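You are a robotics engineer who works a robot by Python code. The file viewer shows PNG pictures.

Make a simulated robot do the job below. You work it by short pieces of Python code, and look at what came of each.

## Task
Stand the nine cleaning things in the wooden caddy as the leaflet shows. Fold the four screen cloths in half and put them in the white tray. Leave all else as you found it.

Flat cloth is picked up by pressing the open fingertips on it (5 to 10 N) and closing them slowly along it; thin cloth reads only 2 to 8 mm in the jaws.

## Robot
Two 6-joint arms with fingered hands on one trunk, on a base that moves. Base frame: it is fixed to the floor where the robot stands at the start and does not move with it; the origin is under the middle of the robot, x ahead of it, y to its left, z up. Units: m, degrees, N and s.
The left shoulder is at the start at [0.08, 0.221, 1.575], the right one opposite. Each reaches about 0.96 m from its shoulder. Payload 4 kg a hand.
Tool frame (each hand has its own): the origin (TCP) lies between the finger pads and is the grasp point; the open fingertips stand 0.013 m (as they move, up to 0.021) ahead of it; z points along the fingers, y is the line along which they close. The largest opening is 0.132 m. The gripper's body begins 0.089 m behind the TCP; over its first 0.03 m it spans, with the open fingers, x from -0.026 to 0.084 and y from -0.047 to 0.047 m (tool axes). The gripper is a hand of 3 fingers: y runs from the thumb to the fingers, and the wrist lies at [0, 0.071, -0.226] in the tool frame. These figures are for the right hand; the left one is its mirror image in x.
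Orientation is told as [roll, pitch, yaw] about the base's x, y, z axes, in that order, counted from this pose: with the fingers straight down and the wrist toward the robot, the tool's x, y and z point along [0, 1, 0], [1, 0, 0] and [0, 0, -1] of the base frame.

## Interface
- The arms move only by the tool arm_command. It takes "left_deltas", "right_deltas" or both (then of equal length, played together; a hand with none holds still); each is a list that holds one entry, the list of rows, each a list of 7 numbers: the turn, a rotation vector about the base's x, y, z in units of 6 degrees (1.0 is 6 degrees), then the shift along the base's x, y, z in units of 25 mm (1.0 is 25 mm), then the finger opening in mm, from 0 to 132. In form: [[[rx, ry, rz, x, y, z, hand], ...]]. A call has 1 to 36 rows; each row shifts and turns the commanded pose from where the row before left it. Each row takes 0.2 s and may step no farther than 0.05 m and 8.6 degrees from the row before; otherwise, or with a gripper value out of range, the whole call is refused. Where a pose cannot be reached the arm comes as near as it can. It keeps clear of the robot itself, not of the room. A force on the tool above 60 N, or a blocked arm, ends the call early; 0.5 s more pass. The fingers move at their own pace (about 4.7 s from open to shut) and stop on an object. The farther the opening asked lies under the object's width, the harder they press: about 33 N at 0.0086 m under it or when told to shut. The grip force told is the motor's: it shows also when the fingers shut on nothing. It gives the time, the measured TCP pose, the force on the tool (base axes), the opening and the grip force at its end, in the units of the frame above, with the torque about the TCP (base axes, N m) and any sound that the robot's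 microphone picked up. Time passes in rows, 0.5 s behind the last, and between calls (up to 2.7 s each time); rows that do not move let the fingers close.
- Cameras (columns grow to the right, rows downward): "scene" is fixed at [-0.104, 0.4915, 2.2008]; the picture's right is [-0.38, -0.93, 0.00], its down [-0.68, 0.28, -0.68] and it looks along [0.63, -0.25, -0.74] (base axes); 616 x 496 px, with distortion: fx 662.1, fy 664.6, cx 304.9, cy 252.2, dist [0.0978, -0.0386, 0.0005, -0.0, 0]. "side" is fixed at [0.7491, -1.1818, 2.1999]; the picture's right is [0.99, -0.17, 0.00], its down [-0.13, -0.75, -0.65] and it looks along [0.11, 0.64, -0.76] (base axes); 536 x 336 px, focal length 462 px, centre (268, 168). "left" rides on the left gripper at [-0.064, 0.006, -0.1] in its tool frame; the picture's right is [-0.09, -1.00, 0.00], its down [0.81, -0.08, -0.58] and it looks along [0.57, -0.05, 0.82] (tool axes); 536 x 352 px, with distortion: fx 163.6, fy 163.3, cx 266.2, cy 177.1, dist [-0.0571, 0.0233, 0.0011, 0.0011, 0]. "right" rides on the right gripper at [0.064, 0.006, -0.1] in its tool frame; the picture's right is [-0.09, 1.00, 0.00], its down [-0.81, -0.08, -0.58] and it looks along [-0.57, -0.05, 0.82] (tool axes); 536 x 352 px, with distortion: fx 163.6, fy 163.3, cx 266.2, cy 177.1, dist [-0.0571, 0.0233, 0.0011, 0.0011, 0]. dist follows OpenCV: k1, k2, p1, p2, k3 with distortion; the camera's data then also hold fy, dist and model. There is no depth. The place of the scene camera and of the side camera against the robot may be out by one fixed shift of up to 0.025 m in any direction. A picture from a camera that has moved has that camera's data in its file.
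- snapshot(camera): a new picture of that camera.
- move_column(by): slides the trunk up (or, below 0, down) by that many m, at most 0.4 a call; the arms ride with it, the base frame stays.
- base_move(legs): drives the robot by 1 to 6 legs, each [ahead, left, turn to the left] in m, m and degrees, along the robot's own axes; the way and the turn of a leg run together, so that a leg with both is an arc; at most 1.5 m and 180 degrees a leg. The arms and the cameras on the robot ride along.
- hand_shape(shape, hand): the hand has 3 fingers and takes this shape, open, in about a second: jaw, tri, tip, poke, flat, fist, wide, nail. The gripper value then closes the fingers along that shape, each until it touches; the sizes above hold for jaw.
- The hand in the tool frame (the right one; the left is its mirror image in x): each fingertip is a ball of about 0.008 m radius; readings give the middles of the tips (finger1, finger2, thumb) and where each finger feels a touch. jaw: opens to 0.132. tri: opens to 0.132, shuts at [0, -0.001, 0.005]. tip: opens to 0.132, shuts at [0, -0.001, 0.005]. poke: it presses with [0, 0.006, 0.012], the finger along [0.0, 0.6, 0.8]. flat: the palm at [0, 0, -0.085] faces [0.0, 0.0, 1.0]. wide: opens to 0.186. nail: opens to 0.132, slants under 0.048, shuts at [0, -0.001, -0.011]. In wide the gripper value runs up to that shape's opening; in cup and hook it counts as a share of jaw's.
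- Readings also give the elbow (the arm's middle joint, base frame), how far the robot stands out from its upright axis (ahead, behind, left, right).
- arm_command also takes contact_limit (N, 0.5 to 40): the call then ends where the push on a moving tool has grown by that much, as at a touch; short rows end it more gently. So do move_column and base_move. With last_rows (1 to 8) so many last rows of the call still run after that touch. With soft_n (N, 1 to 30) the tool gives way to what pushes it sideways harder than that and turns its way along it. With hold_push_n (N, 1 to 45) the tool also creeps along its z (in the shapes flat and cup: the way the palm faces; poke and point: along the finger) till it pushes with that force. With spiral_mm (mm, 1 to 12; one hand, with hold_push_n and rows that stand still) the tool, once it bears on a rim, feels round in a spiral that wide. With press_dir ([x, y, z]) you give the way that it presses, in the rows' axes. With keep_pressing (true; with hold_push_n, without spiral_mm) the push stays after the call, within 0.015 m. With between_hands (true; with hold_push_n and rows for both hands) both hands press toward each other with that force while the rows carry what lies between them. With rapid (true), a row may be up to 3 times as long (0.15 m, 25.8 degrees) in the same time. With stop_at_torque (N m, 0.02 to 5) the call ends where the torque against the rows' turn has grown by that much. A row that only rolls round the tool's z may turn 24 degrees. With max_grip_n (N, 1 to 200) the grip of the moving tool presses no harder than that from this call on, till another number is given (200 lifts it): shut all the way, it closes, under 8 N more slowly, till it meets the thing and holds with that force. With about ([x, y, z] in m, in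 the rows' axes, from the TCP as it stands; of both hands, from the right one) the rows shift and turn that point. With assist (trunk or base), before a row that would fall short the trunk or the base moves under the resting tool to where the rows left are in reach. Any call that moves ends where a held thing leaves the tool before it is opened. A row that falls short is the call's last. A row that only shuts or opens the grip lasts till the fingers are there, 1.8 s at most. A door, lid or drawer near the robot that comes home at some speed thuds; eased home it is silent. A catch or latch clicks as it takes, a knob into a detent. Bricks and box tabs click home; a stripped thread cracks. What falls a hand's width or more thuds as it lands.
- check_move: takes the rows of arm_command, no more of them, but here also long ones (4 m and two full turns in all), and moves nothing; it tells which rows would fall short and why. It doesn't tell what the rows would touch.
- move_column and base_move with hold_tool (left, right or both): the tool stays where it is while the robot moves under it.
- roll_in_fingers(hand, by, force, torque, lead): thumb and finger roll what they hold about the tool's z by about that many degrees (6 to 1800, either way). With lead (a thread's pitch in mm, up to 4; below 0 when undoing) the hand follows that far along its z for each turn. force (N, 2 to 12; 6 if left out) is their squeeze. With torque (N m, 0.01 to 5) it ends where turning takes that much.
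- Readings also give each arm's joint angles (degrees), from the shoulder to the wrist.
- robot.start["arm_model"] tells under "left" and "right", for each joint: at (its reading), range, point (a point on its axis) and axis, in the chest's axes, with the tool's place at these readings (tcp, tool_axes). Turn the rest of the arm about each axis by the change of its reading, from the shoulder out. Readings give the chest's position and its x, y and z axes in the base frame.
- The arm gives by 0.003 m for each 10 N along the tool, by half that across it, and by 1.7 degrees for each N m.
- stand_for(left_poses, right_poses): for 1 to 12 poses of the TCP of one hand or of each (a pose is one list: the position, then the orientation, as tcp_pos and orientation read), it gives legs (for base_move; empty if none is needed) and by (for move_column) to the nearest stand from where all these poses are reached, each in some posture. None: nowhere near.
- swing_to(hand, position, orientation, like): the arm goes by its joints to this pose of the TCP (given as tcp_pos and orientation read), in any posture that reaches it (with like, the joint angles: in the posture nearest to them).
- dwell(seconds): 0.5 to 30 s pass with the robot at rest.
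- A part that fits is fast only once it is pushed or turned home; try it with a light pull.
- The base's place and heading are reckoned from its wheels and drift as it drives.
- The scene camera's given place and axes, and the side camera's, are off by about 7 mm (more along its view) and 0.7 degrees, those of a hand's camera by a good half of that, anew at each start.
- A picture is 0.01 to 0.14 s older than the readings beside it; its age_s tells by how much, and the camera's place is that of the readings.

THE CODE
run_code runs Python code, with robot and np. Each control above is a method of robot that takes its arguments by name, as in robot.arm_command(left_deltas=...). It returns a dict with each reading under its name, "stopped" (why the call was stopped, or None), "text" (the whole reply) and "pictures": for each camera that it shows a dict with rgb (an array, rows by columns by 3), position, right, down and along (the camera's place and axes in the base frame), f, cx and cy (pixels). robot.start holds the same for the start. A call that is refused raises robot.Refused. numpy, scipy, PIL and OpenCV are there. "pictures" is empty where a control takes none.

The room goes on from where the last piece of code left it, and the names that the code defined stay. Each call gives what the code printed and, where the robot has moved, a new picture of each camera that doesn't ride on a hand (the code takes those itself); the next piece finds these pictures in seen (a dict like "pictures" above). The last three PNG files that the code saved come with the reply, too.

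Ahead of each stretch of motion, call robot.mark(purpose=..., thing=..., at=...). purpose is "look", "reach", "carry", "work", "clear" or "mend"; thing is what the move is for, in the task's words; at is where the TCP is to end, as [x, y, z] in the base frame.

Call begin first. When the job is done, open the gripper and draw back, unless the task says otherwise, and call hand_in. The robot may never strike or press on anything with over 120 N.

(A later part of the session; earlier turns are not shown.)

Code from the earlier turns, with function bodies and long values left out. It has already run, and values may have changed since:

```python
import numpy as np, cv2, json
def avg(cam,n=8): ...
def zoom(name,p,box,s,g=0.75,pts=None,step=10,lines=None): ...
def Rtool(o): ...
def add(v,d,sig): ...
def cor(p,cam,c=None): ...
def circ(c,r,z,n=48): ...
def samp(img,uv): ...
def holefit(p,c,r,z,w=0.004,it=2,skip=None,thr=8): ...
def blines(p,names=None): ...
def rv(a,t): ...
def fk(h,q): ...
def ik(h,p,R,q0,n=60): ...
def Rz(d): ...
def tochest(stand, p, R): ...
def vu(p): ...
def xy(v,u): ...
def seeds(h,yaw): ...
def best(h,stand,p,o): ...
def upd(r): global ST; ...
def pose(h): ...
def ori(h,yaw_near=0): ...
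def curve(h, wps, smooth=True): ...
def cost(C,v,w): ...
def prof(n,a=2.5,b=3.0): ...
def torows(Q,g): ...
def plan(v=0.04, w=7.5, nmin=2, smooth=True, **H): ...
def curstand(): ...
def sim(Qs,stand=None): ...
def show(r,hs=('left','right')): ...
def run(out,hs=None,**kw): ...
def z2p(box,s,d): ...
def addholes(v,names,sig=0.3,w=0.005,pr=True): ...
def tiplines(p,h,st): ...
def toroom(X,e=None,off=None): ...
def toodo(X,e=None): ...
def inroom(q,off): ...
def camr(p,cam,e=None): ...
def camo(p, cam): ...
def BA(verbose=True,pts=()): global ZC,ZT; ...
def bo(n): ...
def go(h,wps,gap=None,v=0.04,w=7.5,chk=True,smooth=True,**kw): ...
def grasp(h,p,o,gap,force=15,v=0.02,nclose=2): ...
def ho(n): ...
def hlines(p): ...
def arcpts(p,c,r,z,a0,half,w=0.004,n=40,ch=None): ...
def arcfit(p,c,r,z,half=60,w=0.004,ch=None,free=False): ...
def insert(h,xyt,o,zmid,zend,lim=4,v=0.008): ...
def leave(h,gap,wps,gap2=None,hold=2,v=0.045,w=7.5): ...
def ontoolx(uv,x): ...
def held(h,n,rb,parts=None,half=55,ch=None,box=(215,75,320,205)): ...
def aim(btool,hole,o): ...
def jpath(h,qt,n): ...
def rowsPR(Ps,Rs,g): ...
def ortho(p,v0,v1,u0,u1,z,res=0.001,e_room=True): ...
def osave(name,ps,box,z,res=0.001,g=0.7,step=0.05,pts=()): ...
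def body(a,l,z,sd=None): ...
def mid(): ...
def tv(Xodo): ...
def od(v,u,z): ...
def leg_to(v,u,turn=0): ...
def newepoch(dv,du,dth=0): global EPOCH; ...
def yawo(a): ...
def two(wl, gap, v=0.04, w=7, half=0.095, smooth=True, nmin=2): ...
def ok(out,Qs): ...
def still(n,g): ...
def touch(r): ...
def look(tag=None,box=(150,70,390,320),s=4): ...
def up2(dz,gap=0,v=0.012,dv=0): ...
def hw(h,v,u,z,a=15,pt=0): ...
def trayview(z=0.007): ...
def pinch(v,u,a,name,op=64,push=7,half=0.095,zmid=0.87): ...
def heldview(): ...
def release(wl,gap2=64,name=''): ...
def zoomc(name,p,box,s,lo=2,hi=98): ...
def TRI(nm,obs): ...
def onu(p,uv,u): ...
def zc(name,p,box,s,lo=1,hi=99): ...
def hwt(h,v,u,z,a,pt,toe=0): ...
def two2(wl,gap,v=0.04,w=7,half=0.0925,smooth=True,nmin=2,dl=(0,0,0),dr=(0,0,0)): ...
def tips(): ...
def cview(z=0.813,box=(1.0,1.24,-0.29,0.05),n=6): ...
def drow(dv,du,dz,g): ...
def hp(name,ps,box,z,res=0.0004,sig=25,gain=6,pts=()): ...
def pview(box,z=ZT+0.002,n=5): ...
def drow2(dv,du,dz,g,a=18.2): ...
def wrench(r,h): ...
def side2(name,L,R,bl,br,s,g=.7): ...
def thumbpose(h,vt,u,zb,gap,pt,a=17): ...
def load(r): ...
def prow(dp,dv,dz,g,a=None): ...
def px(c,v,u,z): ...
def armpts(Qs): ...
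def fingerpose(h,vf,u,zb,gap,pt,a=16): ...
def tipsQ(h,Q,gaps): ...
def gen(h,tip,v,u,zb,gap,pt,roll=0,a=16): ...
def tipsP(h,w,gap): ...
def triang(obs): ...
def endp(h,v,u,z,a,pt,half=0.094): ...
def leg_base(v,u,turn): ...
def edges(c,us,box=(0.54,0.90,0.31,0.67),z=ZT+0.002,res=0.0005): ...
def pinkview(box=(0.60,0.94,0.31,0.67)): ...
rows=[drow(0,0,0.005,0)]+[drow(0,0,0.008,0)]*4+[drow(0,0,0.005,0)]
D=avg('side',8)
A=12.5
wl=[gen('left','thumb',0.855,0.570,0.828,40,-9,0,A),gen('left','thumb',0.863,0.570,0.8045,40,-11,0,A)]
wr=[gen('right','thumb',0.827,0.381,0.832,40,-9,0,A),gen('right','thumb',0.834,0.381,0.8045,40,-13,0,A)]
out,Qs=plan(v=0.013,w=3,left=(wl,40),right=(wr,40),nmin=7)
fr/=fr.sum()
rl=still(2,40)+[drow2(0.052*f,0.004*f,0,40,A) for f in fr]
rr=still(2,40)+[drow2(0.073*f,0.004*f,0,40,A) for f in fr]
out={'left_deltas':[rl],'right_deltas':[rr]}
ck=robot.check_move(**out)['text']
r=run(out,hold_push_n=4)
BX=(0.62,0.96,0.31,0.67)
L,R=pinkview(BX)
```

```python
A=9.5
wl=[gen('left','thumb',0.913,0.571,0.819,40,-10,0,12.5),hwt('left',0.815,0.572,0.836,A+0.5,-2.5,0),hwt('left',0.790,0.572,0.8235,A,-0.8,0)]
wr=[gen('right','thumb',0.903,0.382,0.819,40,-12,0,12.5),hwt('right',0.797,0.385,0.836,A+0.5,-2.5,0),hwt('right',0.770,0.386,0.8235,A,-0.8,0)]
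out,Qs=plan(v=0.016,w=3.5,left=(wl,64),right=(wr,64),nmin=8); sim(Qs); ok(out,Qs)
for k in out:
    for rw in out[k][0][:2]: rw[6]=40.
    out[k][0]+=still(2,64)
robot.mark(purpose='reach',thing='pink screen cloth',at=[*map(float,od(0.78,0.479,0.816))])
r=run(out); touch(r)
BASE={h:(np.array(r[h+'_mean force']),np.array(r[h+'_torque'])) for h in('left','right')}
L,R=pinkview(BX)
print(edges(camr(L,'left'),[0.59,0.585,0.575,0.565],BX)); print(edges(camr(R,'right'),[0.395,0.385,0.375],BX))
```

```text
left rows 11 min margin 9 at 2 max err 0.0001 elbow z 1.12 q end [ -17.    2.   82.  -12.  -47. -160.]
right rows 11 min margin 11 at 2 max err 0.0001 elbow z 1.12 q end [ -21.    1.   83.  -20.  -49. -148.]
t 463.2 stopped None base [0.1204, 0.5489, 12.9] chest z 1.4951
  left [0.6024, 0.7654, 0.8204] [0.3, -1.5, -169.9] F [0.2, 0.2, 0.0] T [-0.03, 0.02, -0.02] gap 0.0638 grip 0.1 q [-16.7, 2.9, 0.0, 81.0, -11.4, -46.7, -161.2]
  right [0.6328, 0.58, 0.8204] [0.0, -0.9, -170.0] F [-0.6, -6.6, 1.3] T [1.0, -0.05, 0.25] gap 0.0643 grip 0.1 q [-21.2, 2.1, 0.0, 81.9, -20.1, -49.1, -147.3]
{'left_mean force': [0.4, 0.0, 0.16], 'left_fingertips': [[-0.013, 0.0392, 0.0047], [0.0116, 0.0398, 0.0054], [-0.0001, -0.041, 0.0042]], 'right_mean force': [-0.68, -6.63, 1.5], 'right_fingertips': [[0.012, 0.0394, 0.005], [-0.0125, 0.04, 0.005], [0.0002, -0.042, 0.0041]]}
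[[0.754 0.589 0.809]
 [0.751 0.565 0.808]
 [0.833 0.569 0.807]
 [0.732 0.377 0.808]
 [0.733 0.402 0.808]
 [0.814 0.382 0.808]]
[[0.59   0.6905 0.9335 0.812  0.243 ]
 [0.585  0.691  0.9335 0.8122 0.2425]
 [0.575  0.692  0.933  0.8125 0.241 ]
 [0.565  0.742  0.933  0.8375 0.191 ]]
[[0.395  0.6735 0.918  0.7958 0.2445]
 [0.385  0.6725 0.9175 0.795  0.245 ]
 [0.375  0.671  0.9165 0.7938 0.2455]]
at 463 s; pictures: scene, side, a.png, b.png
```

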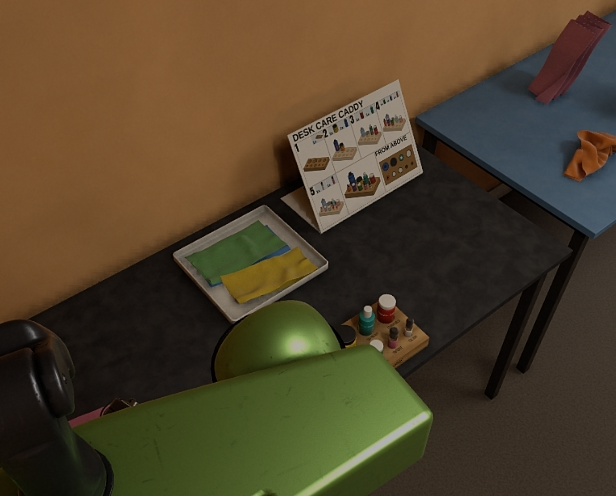

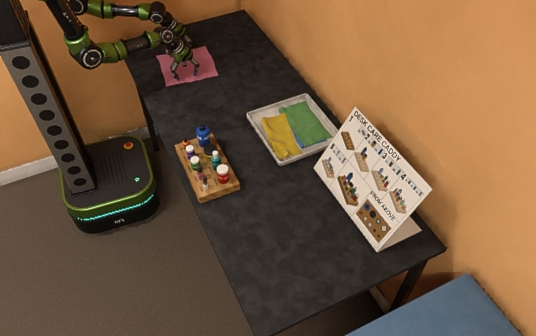

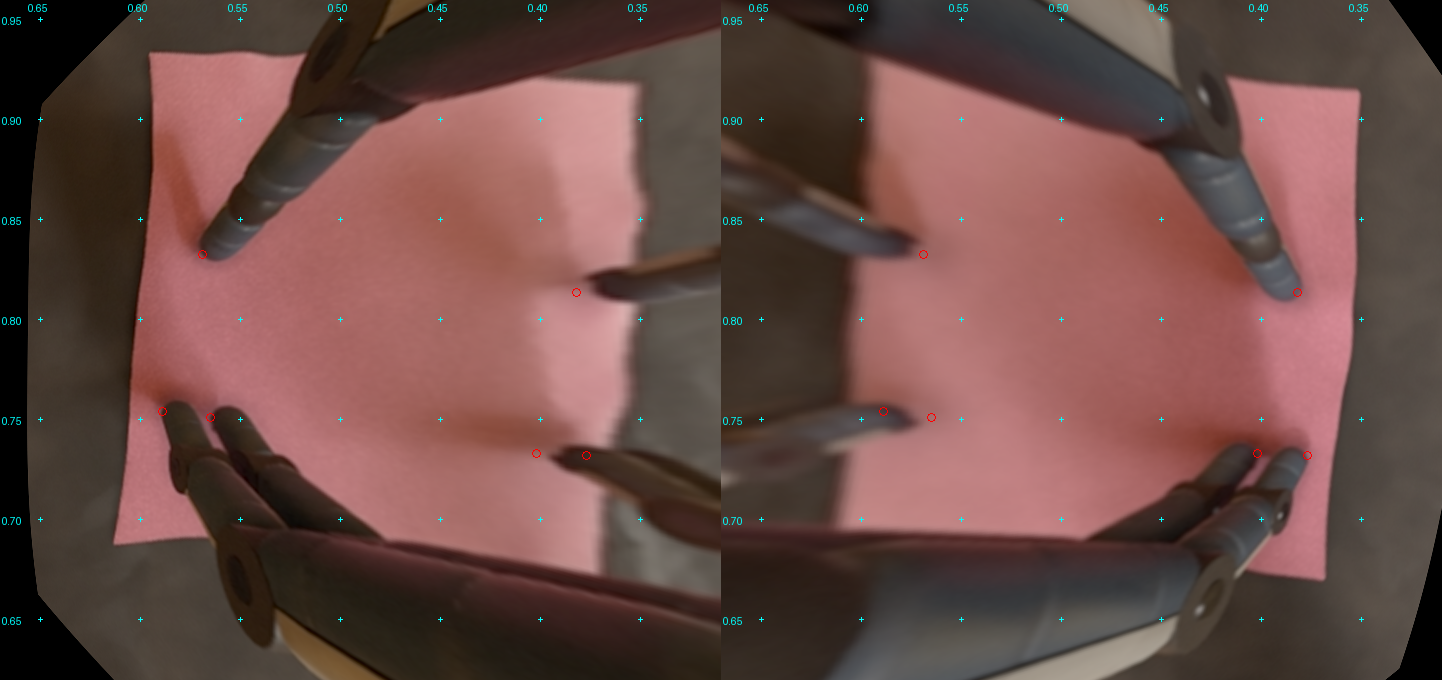

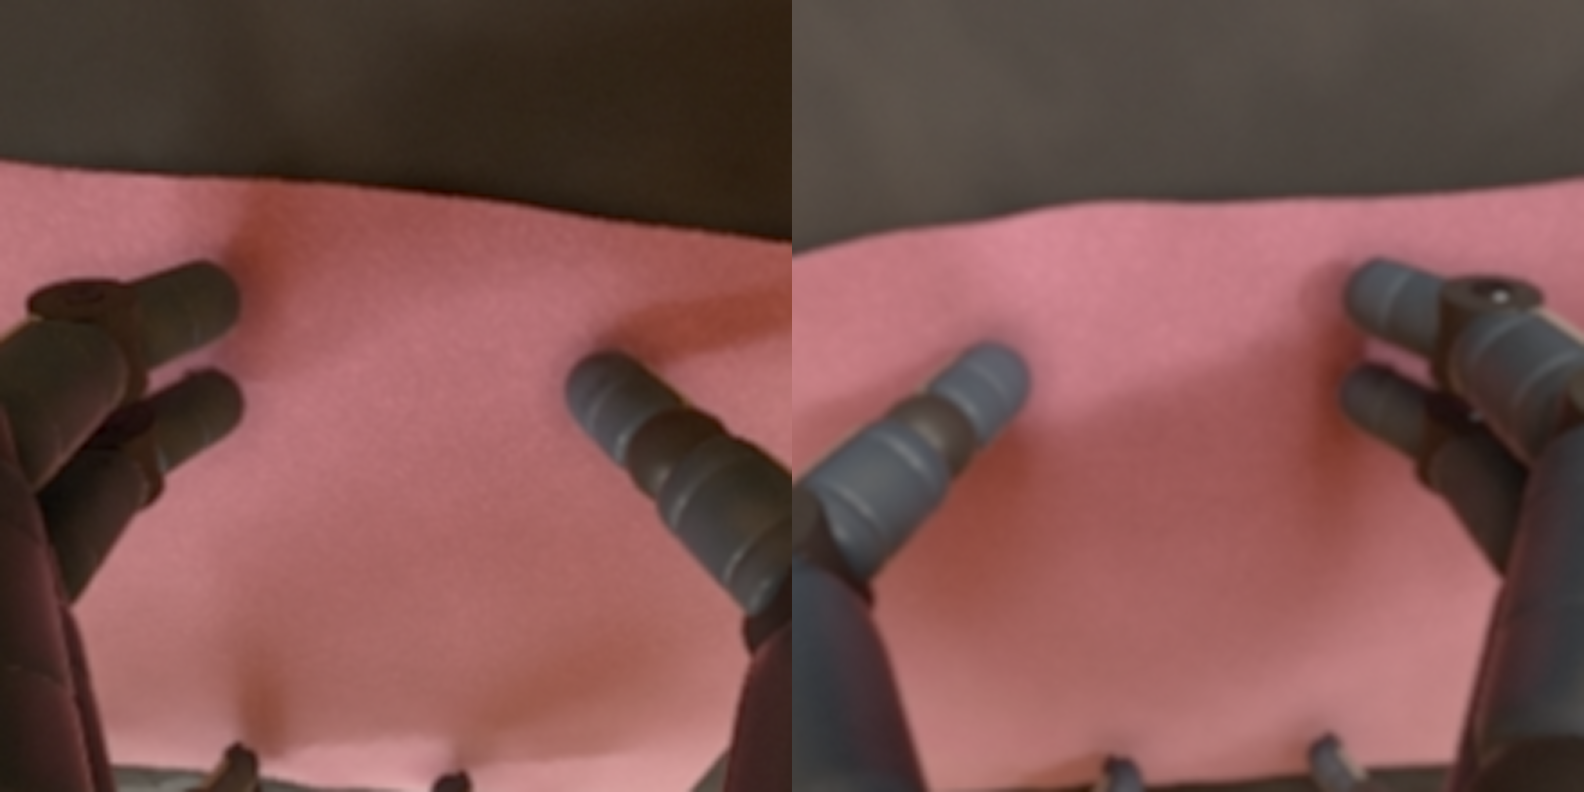

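```python
robot.mark(purpose='work',thing='pink screen cloth',at=[*map(float,od(0.787,0.479,0.814))])
r=run({'left_deltas':[[prow(0.85,0.004,-0.003,64),drow(0,0,-0.003,64)]+still(4,64)],'right_deltas':[[prow(0.55,0.005,-0.003,64),drow(0,0,-0.0035,64)]+still(4,64)]},hold_push_n=7.5)
o=load(r); print(tips())
rl=still(1,64)+still(3,0)
r=run({'left_deltas':[rl],'right_deltas':[rl]},hold_push_n=7.3); touch(r)
L,R=pinkview(BX)
print(edges(camr(L,'left'),[0.595,0.585,0.575],BX)); print(edges(camr(R,'right'),[0.395,0.385,0.375],BX))
```

```text
t 464.9 stopped None base [0.1204, 0.5489, 12.9] chest z 1.4952
  left [0.6062, 0.7658, 0.8148] [0.0, -0.3, -170.0] F [-3.5, -0.2, 8.6] T [0.07, -0.04, -0.02] gap 0.0624 grip 0.1 q [-16.9, 3.4, 0.0, 79.1, -12.6, -44.4, -160.2]
  right [0.6374, 0.5812, 0.8147] [-0.1, -0.4, -169.9] F [-2.5, -7.1, 7.2] T [0.91, -0.12, 0.25] gap 0.0643 grip 0.0 q [-20.9, 3.0, 0.0, 79.6, -20.5, -47.3, -146.8]
left N thumb 5.8 fingers 2.7  Fv -3.9  tips y [ 0.0408  0.0398 -0.0407] z [0.0048 0.0054 0.0048]
right N thumb 3.8 fingers 1.9  Fv -1.9  tips y [ 0.0394  0.04   -0.0412] z [0.005  0.005  0.0038]
[[0.756 0.588 0.802]
 [0.755 0.564 0.802]
 [0.836 0.568 0.802]
 [0.736 0.377 0.802]
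 [0.738 0.402 0.802]
 [0.818 0.382 0.803]]
t 467.6 stopped stopped in row 2 (left hand): the held thing left the tool; the commanded pose is now the measured one base [0.1204, 0.549, 12.9] chest z 1.4952
  left [0.6078, 0.7661, 0.8142] [0.0, -0.2, -170.0] F [1.0, 0.6, 5.0] T [0.0, -0.08, -0.04] gap 0.0139 grip 0.1 q [-16.9, 3.3, 0.0, 79.2, -12.6, -44.1, -160.3]
  right [0.6367, 0.581, 0.8145] [-0.2, -0.3, -170.0] F [-1.7, -6.0, 1.1] T [1.01, -0.21, 0.25] gap 0.0185 grip 25.0 q [-21.0, 2.6, 0.0, 80.1, -20.6, -47.3, -146.6]
{'left_mean force': [-1.39, -0.08, 6.69], 'left_fingertips': [[-0.0118, 0.015, 0.0041], [0.0121, 0.0111, 0.0038], [-0.0005, -0.0146, 0.0034]], 'right_mean force': [-1.54, -6.84, 7.12], 'right_fingertips': [[0.0115, 0.0133, 0.0007], [-0.0115, 0.0109, 0.0016], [-0.0001, -0.0018, -0.0036]]}
[[0.784 0.585 0.802]
 [0.785 0.561 0.802]
 [0.812 0.571 0.803]
 [0.762 0.375 0.806]
 [0.766 0.398 0.805]
 [0.778 0.386 0.81 ]]
[[0.595  0.703  0.823  0.763  0.12  ]
 [0.585  0.7045 0.894  0.7992 0.1895]
 [0.575  0.7065 0.9225 0.8145 0.216 ]]
[[0.395  0.6995 0.8915 0.7955 0.192 ]
 [0.385  0.6965 0.888  0.7922 0.1915]
 [0.375  0.7045 0.8855 0.795  0.181 ]]
at 468 s; pictures: scene, side, a.png, b.png
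```

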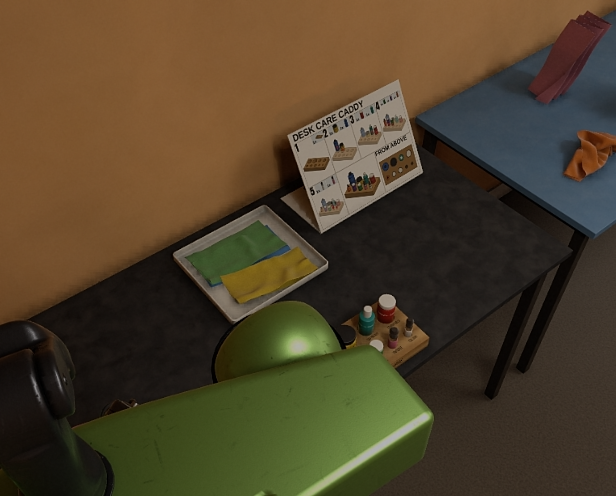

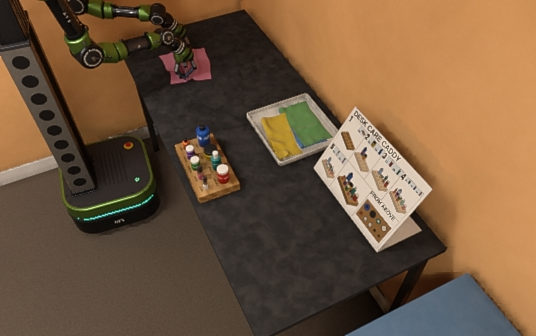

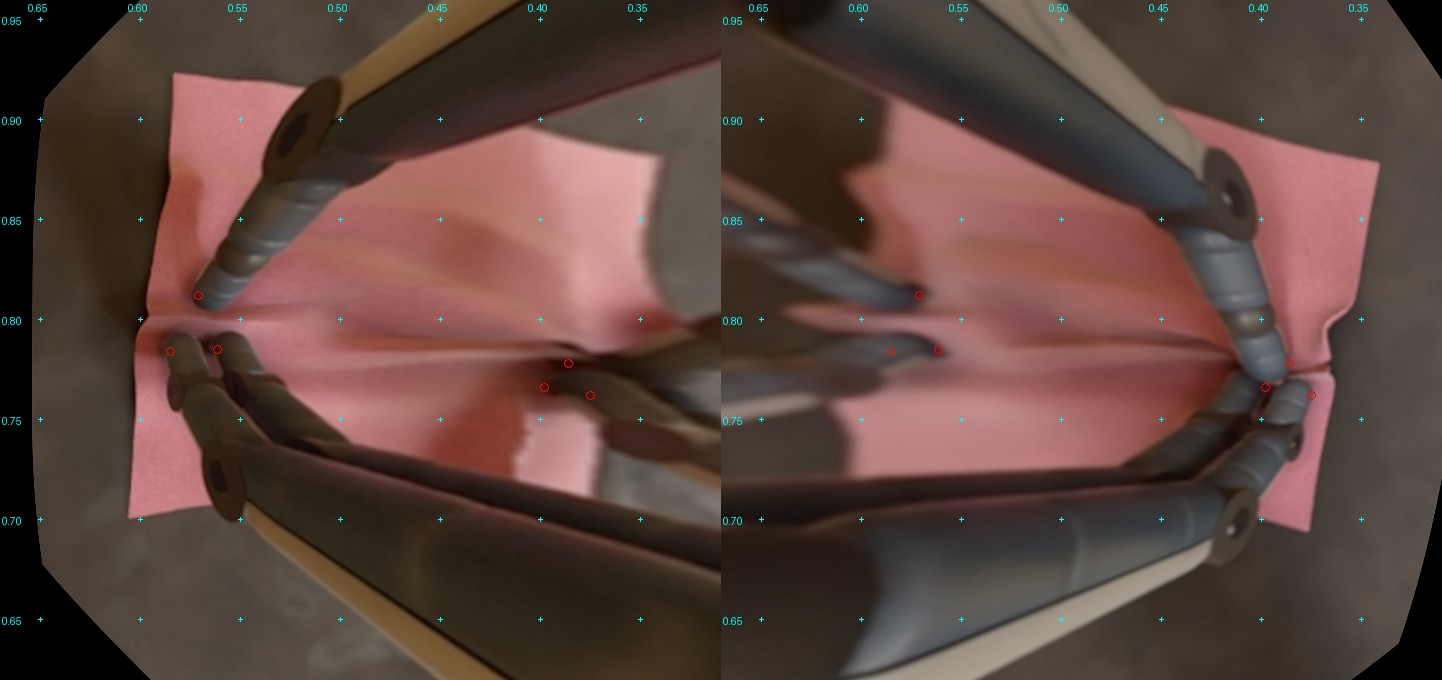

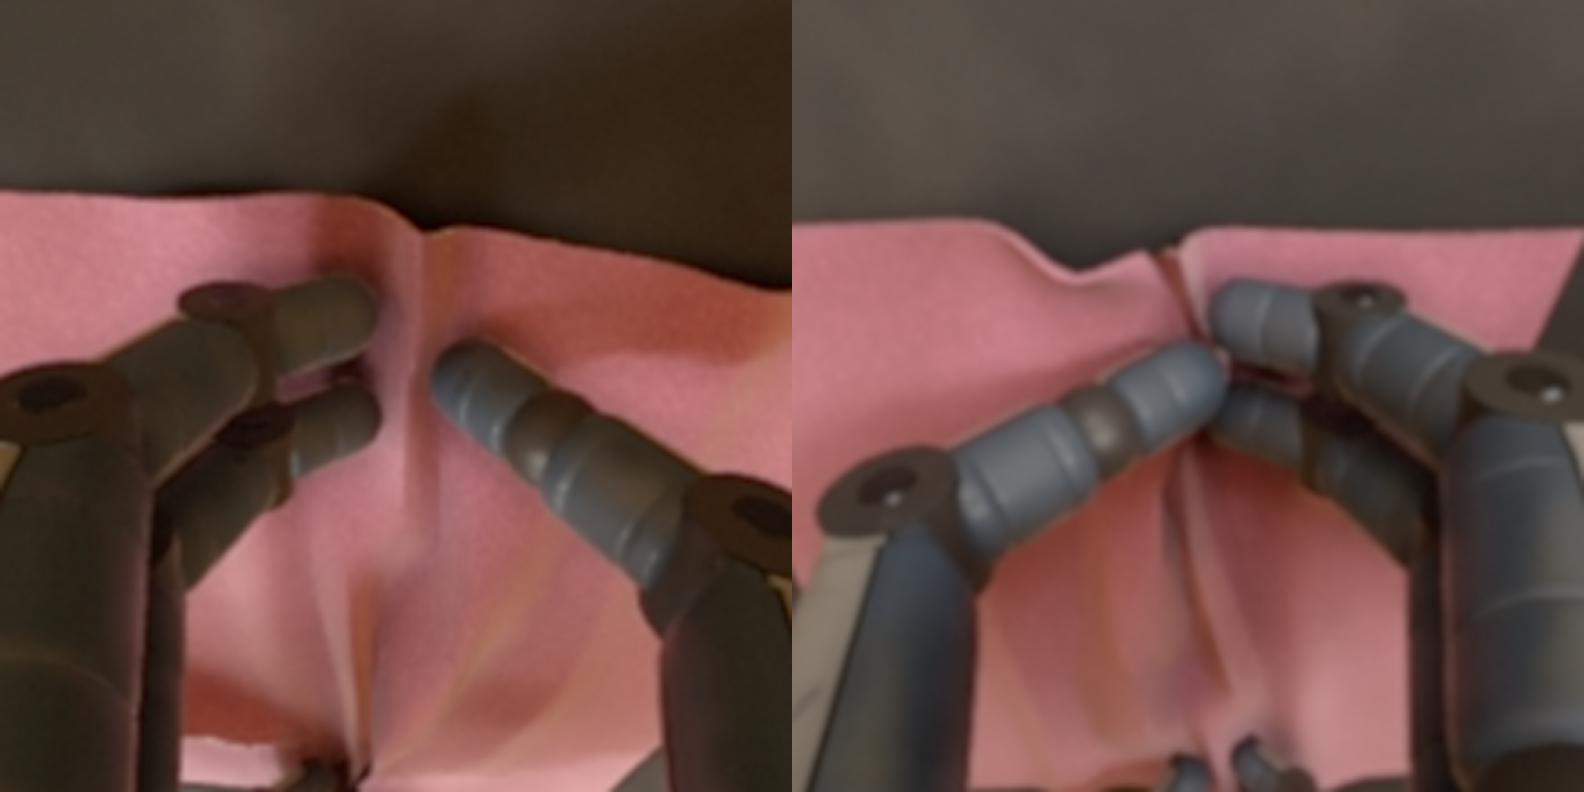

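```python
r=run({'left_deltas':[still(3,0)]},hold_push_n=6); touch(r)
L0=avg('left',4)
rows=[drow(0,0,0.005,0)]+[drow(0,0,0.008,0)]*3+[drow(0,0,0.005,0)]
robot.mark(purpose='carry',thing='pink screen cloth',at=[*map(float,od(0.787,0.479,0.846))])
r=run({'left_deltas':[rows],'right_deltas':[rows]}); touch(r)
L,R=pinkview(BX)
print(edges(camr(L,'left'),[0.595,0.585,0.575],BX)); print(edges(camr(R,'right'),[0.395,0.385,0.375],BX))
D=avg('side',8); zoom('c.png',D,(135,30,225,100),12,step=0)
```

```text
t 469.1 stopped None base [0.1204, 0.5489, 12.9] chest z 1.4951
  left [0.6067, 0.7656, 0.8147] [0.0, -0.4, -170.0] F [-1.6, -1.3, 3.7] T [-0.01, -0.04, -0.01] gap 0.0 grip 24.4 q [-16.9, 3.4, 0.0, 79.2, -12.5, -44.5, -160.3]
{'left_mean force': [-2.29, -1.18, 5.54], 'left_fingertips': [[-0.0125, 0.0089, 0.0049], [0.0124, 0.0075, 0.0047], [-0.0002, -0.0041, 0.0042]], 'right_mean force': [-1.73, -5.1, 5.08], 'right_fingertips': [[0.0118, 0.0126, 0.0035], [-0.0113, 0.011, 0.0039], [0.0004, 0.0004, -0.0008]]}
t 470.6 stopped None base [0.1204, 0.5489, 12.9] chest z 1.4951
  left [0.6065, 0.7658, 0.8477] [0.1, -0.4, -170.1] F [0.3, -2.7, -0.3] T [0.04, -0.04, -0.03] gap 0.0 grip 25.0 q [-16.9, 2.2, 0.0, 86.3, -11.3, -50.1, -162.0]
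  right [0.6368, 0.5815, 0.8478] [-0.2, -0.3, -170.0] F [-1.8, -4.1, 0.9] T [0.96, -0.19, 0.24] gap 0.0072 grip 24.9 q [-21.1, 1.6, 0.0, 86.9, -19.0, -52.8, -149.1]
{'left_fingertips': [[-0.0125, 0.0081, 0.0051], [0.0124, 0.0075, 0.0047], [0.0005, -0.0031, 0.0029]], 'right_fingertips': [[0.0117, 0.0126, 0.0026], [-0.0123, 0.0105, 0.0034], [0.0003, 0.001, -0.0011]]}
[[0.789 0.585 0.835]
 [0.787 0.56  0.835]
 [0.799 0.571 0.837]
 [0.763 0.376 0.837]
 [0.767 0.399 0.836]
 [0.775 0.386 0.841]]
[[0.595  0.723  0.7975 0.7602 0.0745]
 [0.585  0.725  0.901  0.813  0.176 ]
 [0.575  0.726  0.9015 0.8138 0.1755]]
[[0.395  0.711  0.882  0.7965 0.171 ]
 [0.385  0.709  0.879  0.794  0.17  ]
 [0.375  0.7075 0.877  0.7922 0.1695]]
at 471 s; pictures: scene, side, a.png, b.png, c.png
```

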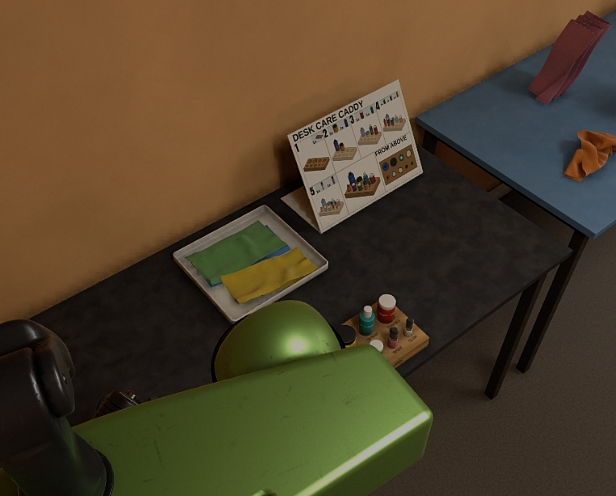

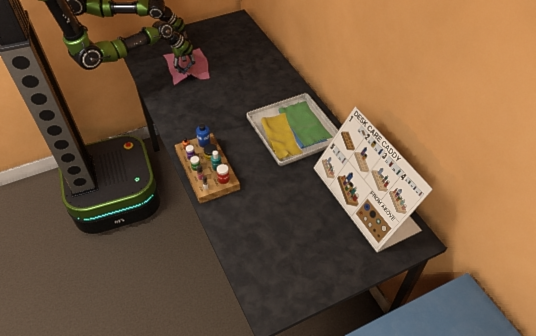

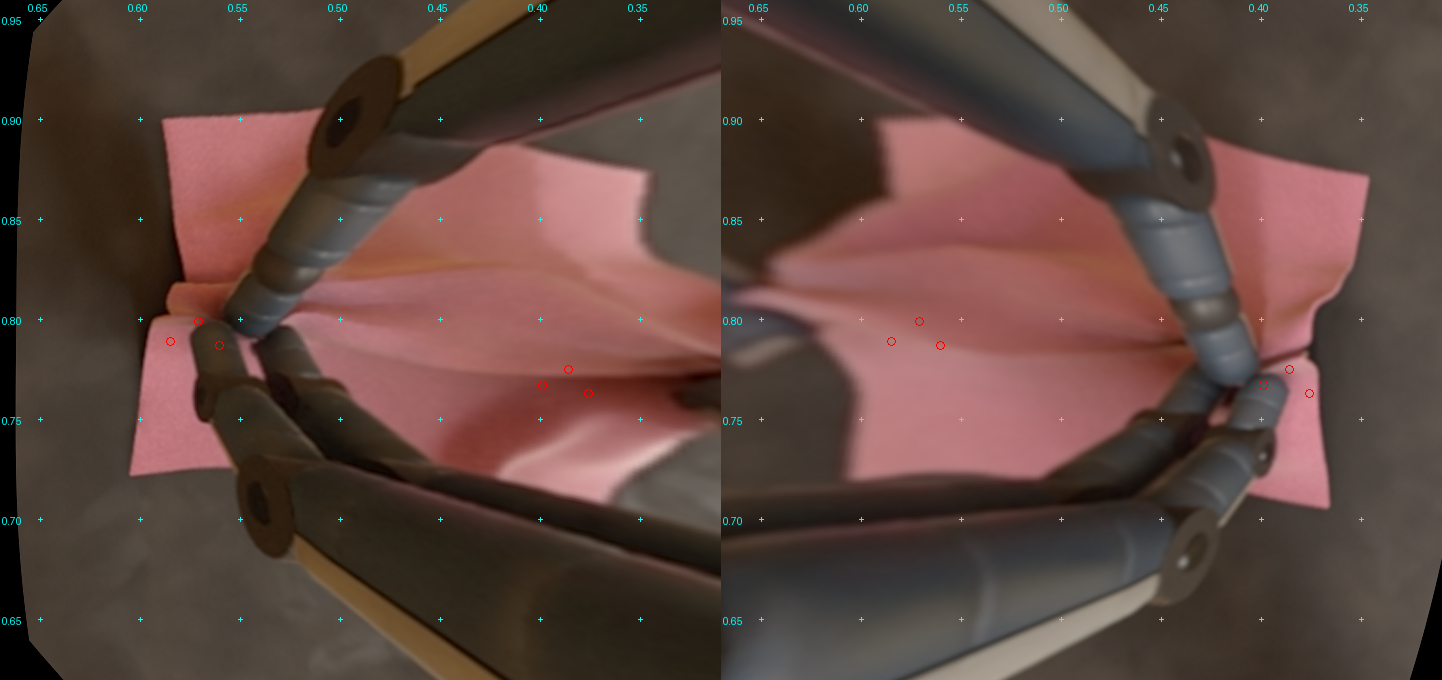

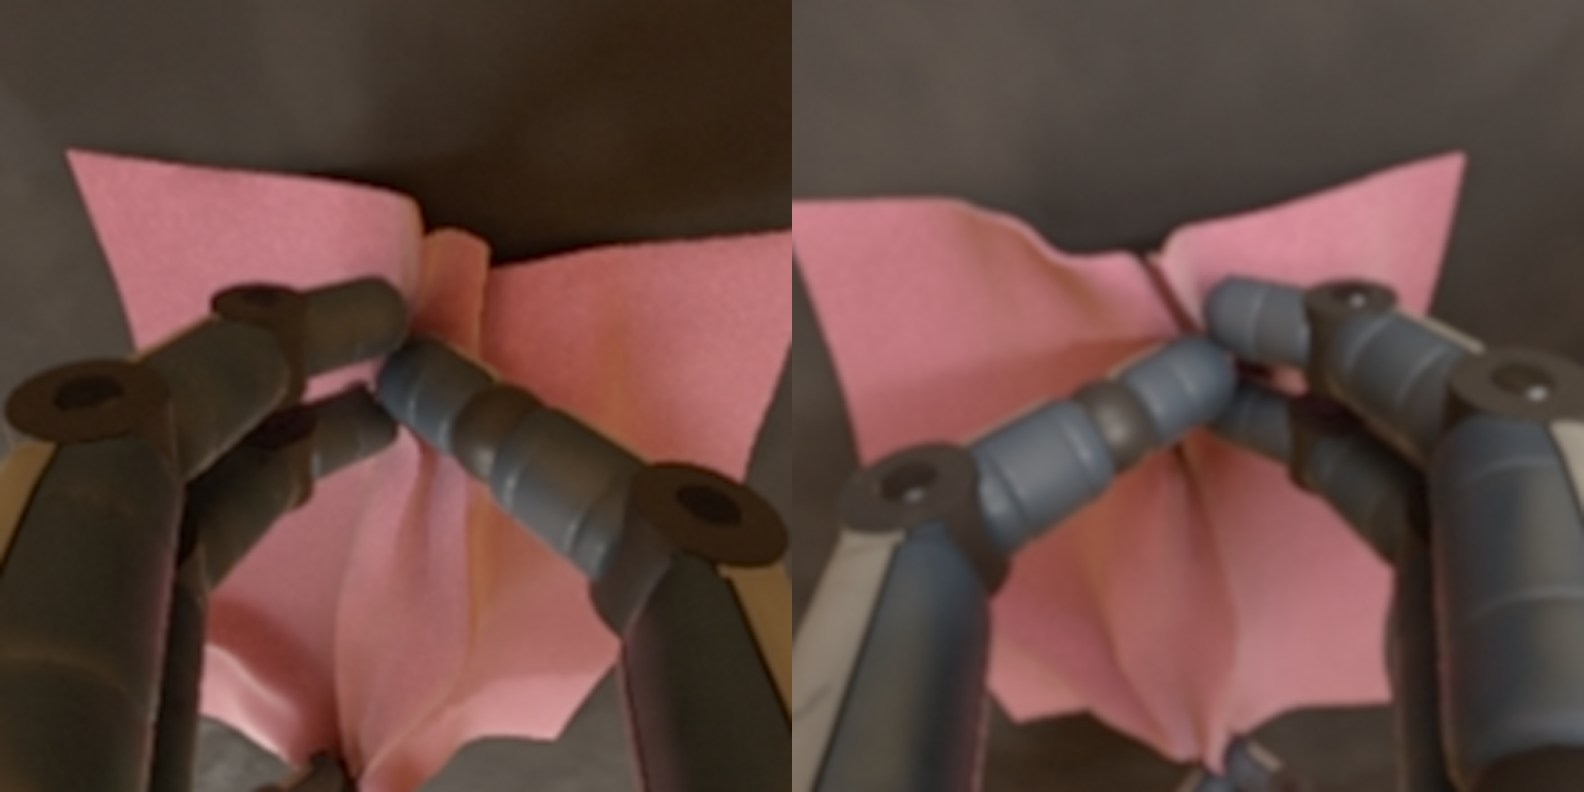

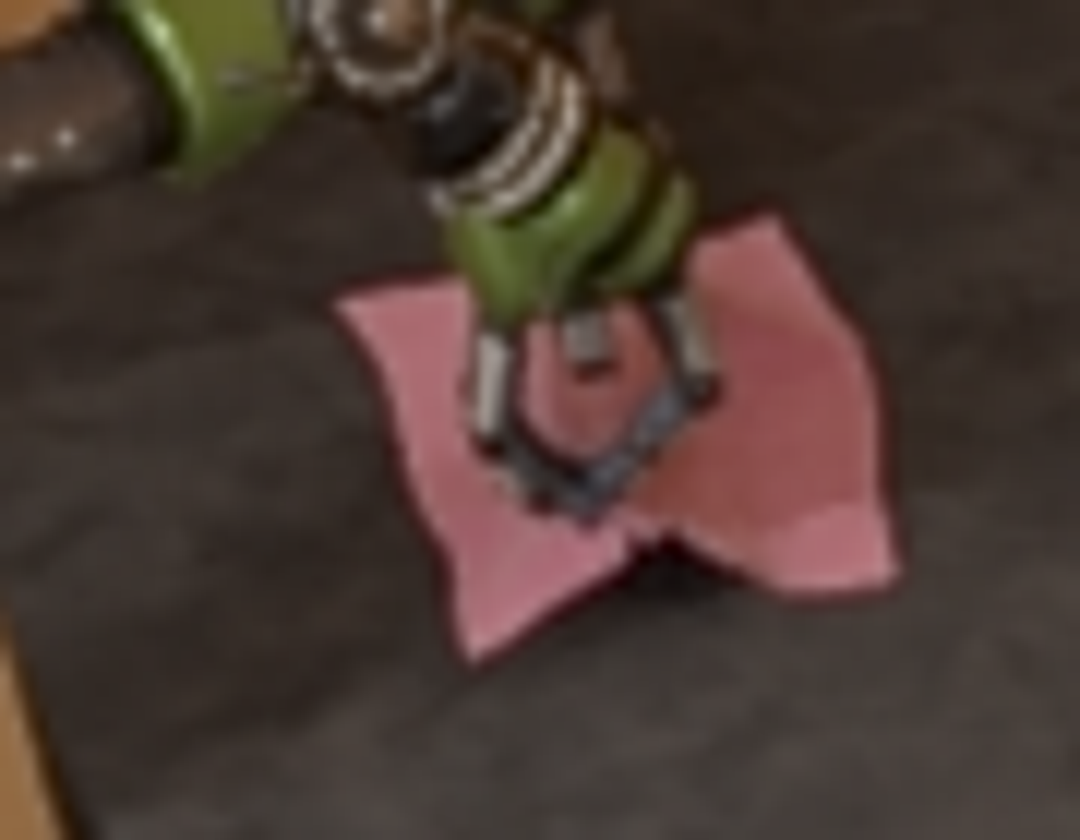

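```python
robot.mark(purpose='mend',thing='pink screen cloth',at=[*map(float,od(0.785,0.39,0.845))])
rr=[drow2(0.001,0.003,-0.002,0,A)]+[drow2(0.002,0.0005,-0.0005,50,A)]*5+still(1,50)
r=run({'right_deltas':[rr]}); touch(r)
L,R=pinkview(BX)
print(edges(camr(L,'left'),[0.595,0.585,0.575],BX)); print(edges(camr(R,'right'),[0.395,0.385,0.375],BX))
D=avg('side',8); zoom('c.png',D,(135,30,225,100),12,step=0)
```

```text
t 472.2 stopped None base [0.1204, 0.5489, 12.9] chest z 1.4951
  right [0.6476, 0.5886, 0.8438] [-0.2, -0.3, -169.9] F [-1.6, -6.7, 1.2] T [0.98, -0.22, 0.24] gap 0.0499 grip 0.1 q [-21.1, 3.7, 0.0, 83.8, -19.3, -51.8, -148.7]
{'left_fingertips': [[-0.0125, 0.0081, 0.0051], [0.0124, 0.0075, 0.0047], [0.0005, -0.0031, 0.0029]], 'right_fingertips': [[0.0113, 0.031, 0.0048], [-0.0119, 0.0337, 0.0042], [-0.0003, -0.0335, 0.0037]]}
[[0.789 0.585 0.835]
 [0.787 0.561 0.835]
 [0.799 0.571 0.837]
 [0.757 0.382 0.831]
 [0.756 0.405 0.832]
 [0.822 0.387 0.832]]
[[0.595  0.7235 0.8005 0.762  0.077 ]
 [0.585  0.725  0.901  0.813  0.176 ]
 [0.575  0.7265 0.9015 0.814  0.175 ]]
[[0.395  0.714  0.88   0.797  0.166 ]
 [0.385  0.712  0.8775 0.7948 0.1655]
 [0.375  0.7105 0.8755 0.793  0.165 ]]
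at 472 s; pictures: scene, side, a.png, b.png, c.png
```

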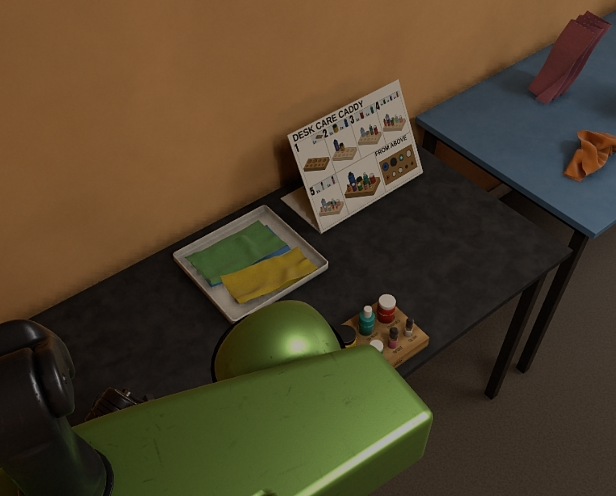

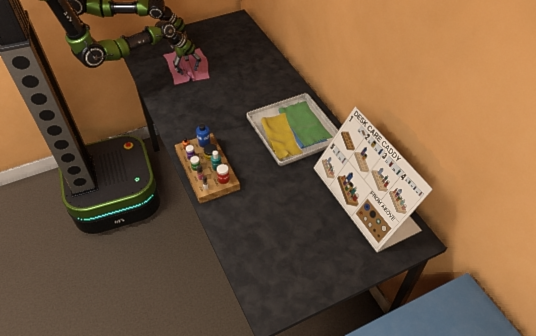

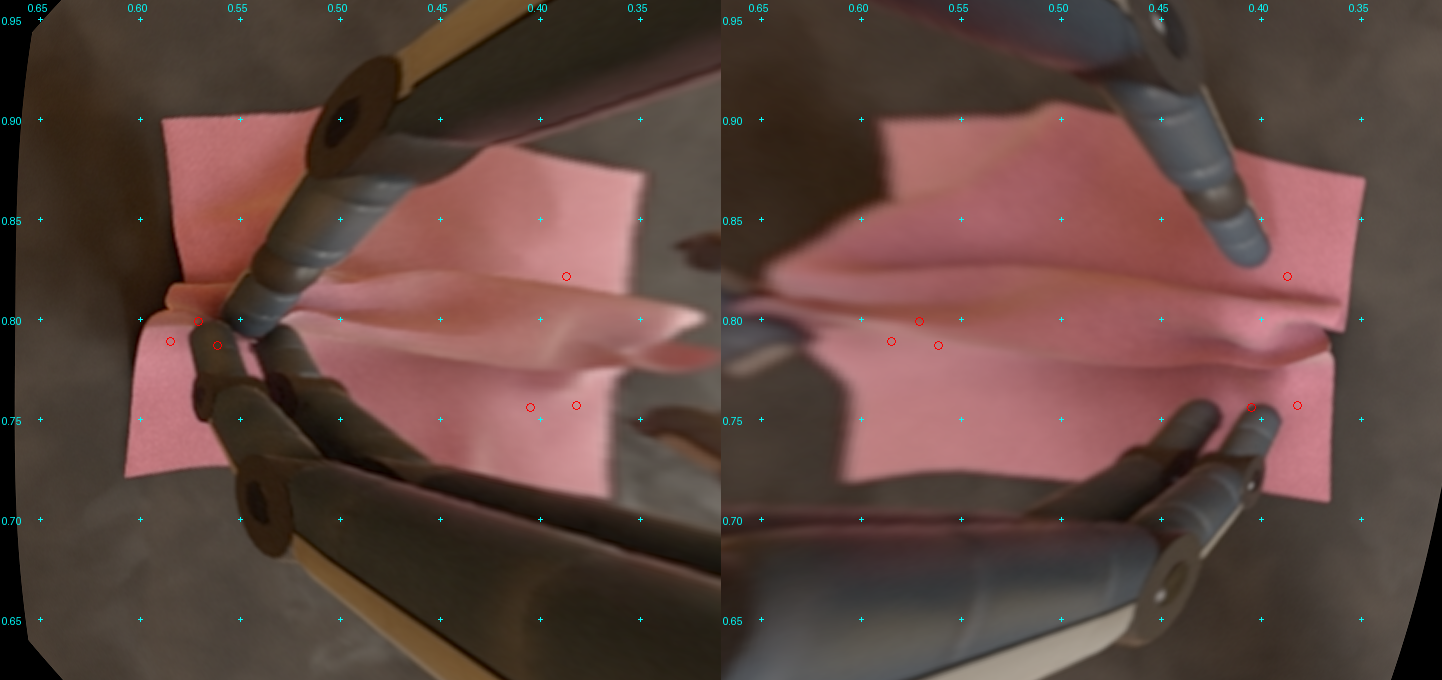

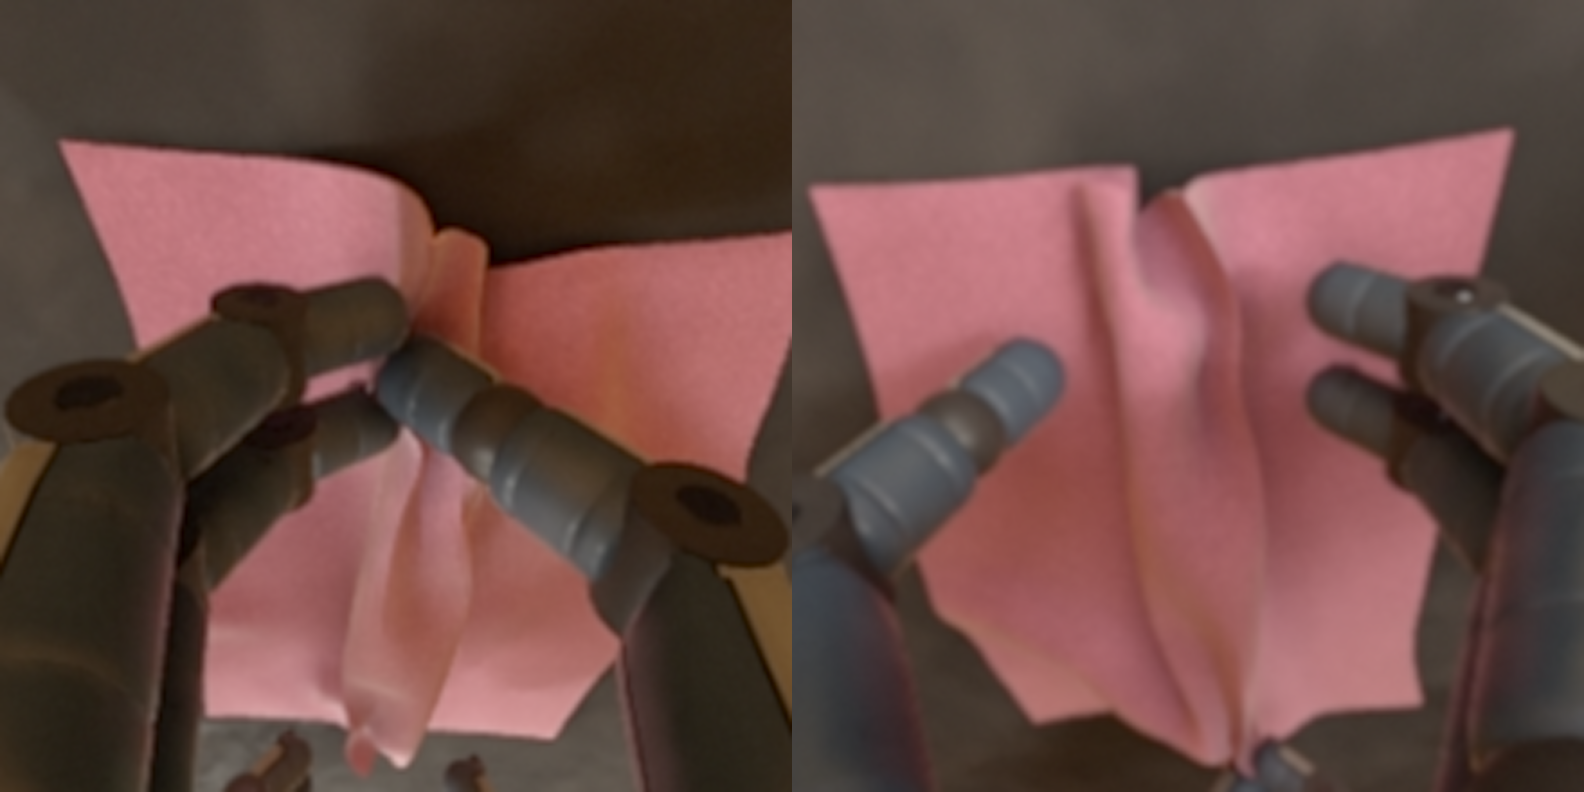

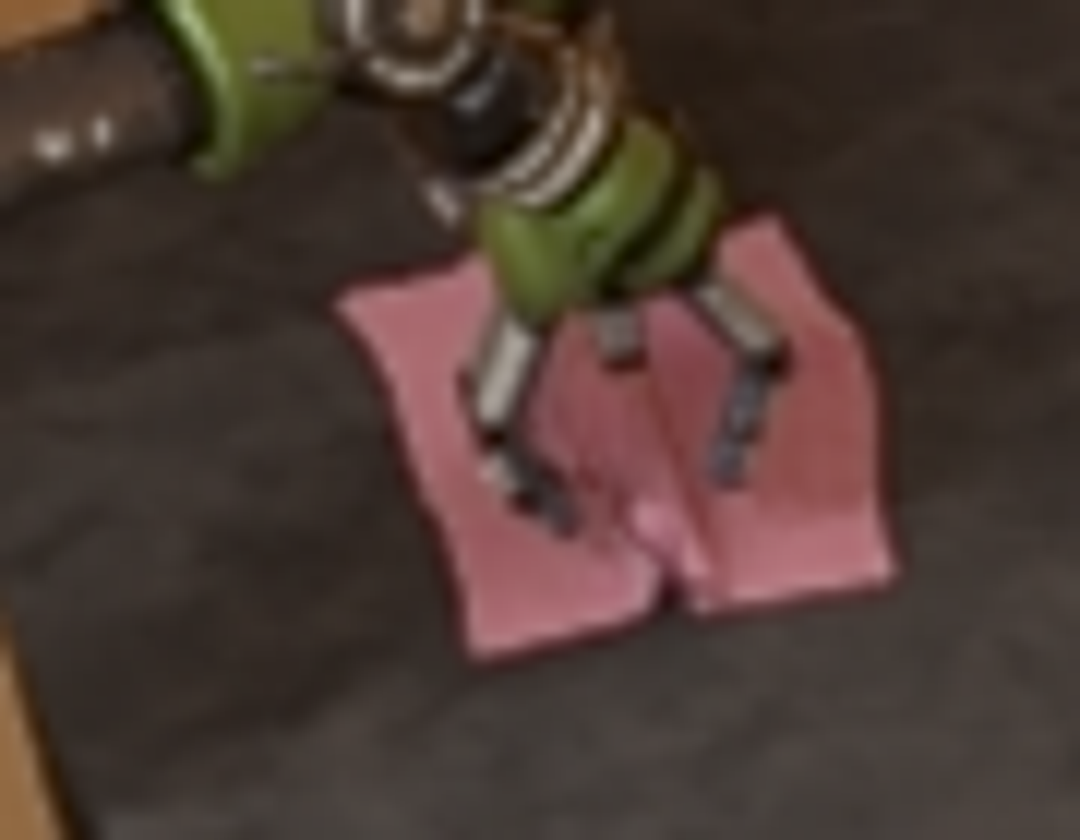

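```python
wl=[hwt('left',0.807,0.573,0.831,A,-0.5,0)]; wr=[hwt('right',0.7935,0.3875,0.8185,A,-0.8,0)]
out,Qs=plan(v=0.007,w=3,left=(wl,0),right=(wr,50),nmin=5); ok(out,Qs)
out['left_deltas'][0]+=[drow2(0.0012,0,0.0003,50,A)]*5+still(1,50); out['right_deltas'][0]+=still(6,50)
robot.mark(purpose='mend',thing='pink screen cloth',at=[*map(float,od(0.803,0.48,0.82))])
r=run(out); touch(r)
L,R=pinkview(BX)
print(edges(camr(L,'left'),[0.595,0.585,0.575],BX)); print(edges(camr(R,'right'),[0.395,0.385,0.375],BX))
```

```text
t 475.2 stopped None base [0.1204, 0.5489, 12.9] chest z 1.4951
  left [0.6232, 0.771, 0.832] [0.0, -0.5, -170.0] F [-0.1, 0.2, 0.3] T [-0.03, -0.01, -0.02] gap 0.0492 grip 0.1 q [-16.0, 5.2, 0.0, 80.1, -11.2, -46.9, -162.3]
  right [0.653, 0.5871, 0.8187] [0.3, -0.7, -169.9] F [-1.5, -6.2, 2.2] T [0.91, -0.18, 0.25] gap 0.0499 grip 0.0 q [-20.6, 5.4, 0.0, 77.6, -20.4, -48.0, -147.4]
{'left_fingertips': [[-0.0115, 0.033, 0.005], [0.0119, 0.0323, 0.0067], [0.0001, -0.0339, 0.0045]], 'right_fingertips': [[0.0113, 0.031, 0.0048], [-0.0119, 0.0337, 0.0042], [-0.0003, -0.0335, 0.0037]]}
[[0.782 0.587 0.819]
 [0.78  0.564 0.818]
 [0.847 0.569 0.819]
 [0.761 0.379 0.806]
 [0.761 0.402 0.807]
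 [0.827 0.384 0.807]]
[[0.595  0.726  0.816  0.771  0.09  ]
 [0.585  0.7275 0.9015 0.8145 0.174 ]
 [0.575  0.7285 0.9015 0.815  0.173 ]]
[[0.395  0.713  0.881  0.797  0.168 ]
 [0.385  0.712  0.878  0.795  0.166 ]
 [0.375  0.711  0.8755 0.7932 0.1645]]
at 475 s; pictures: scene, side, a.png, b.png
```

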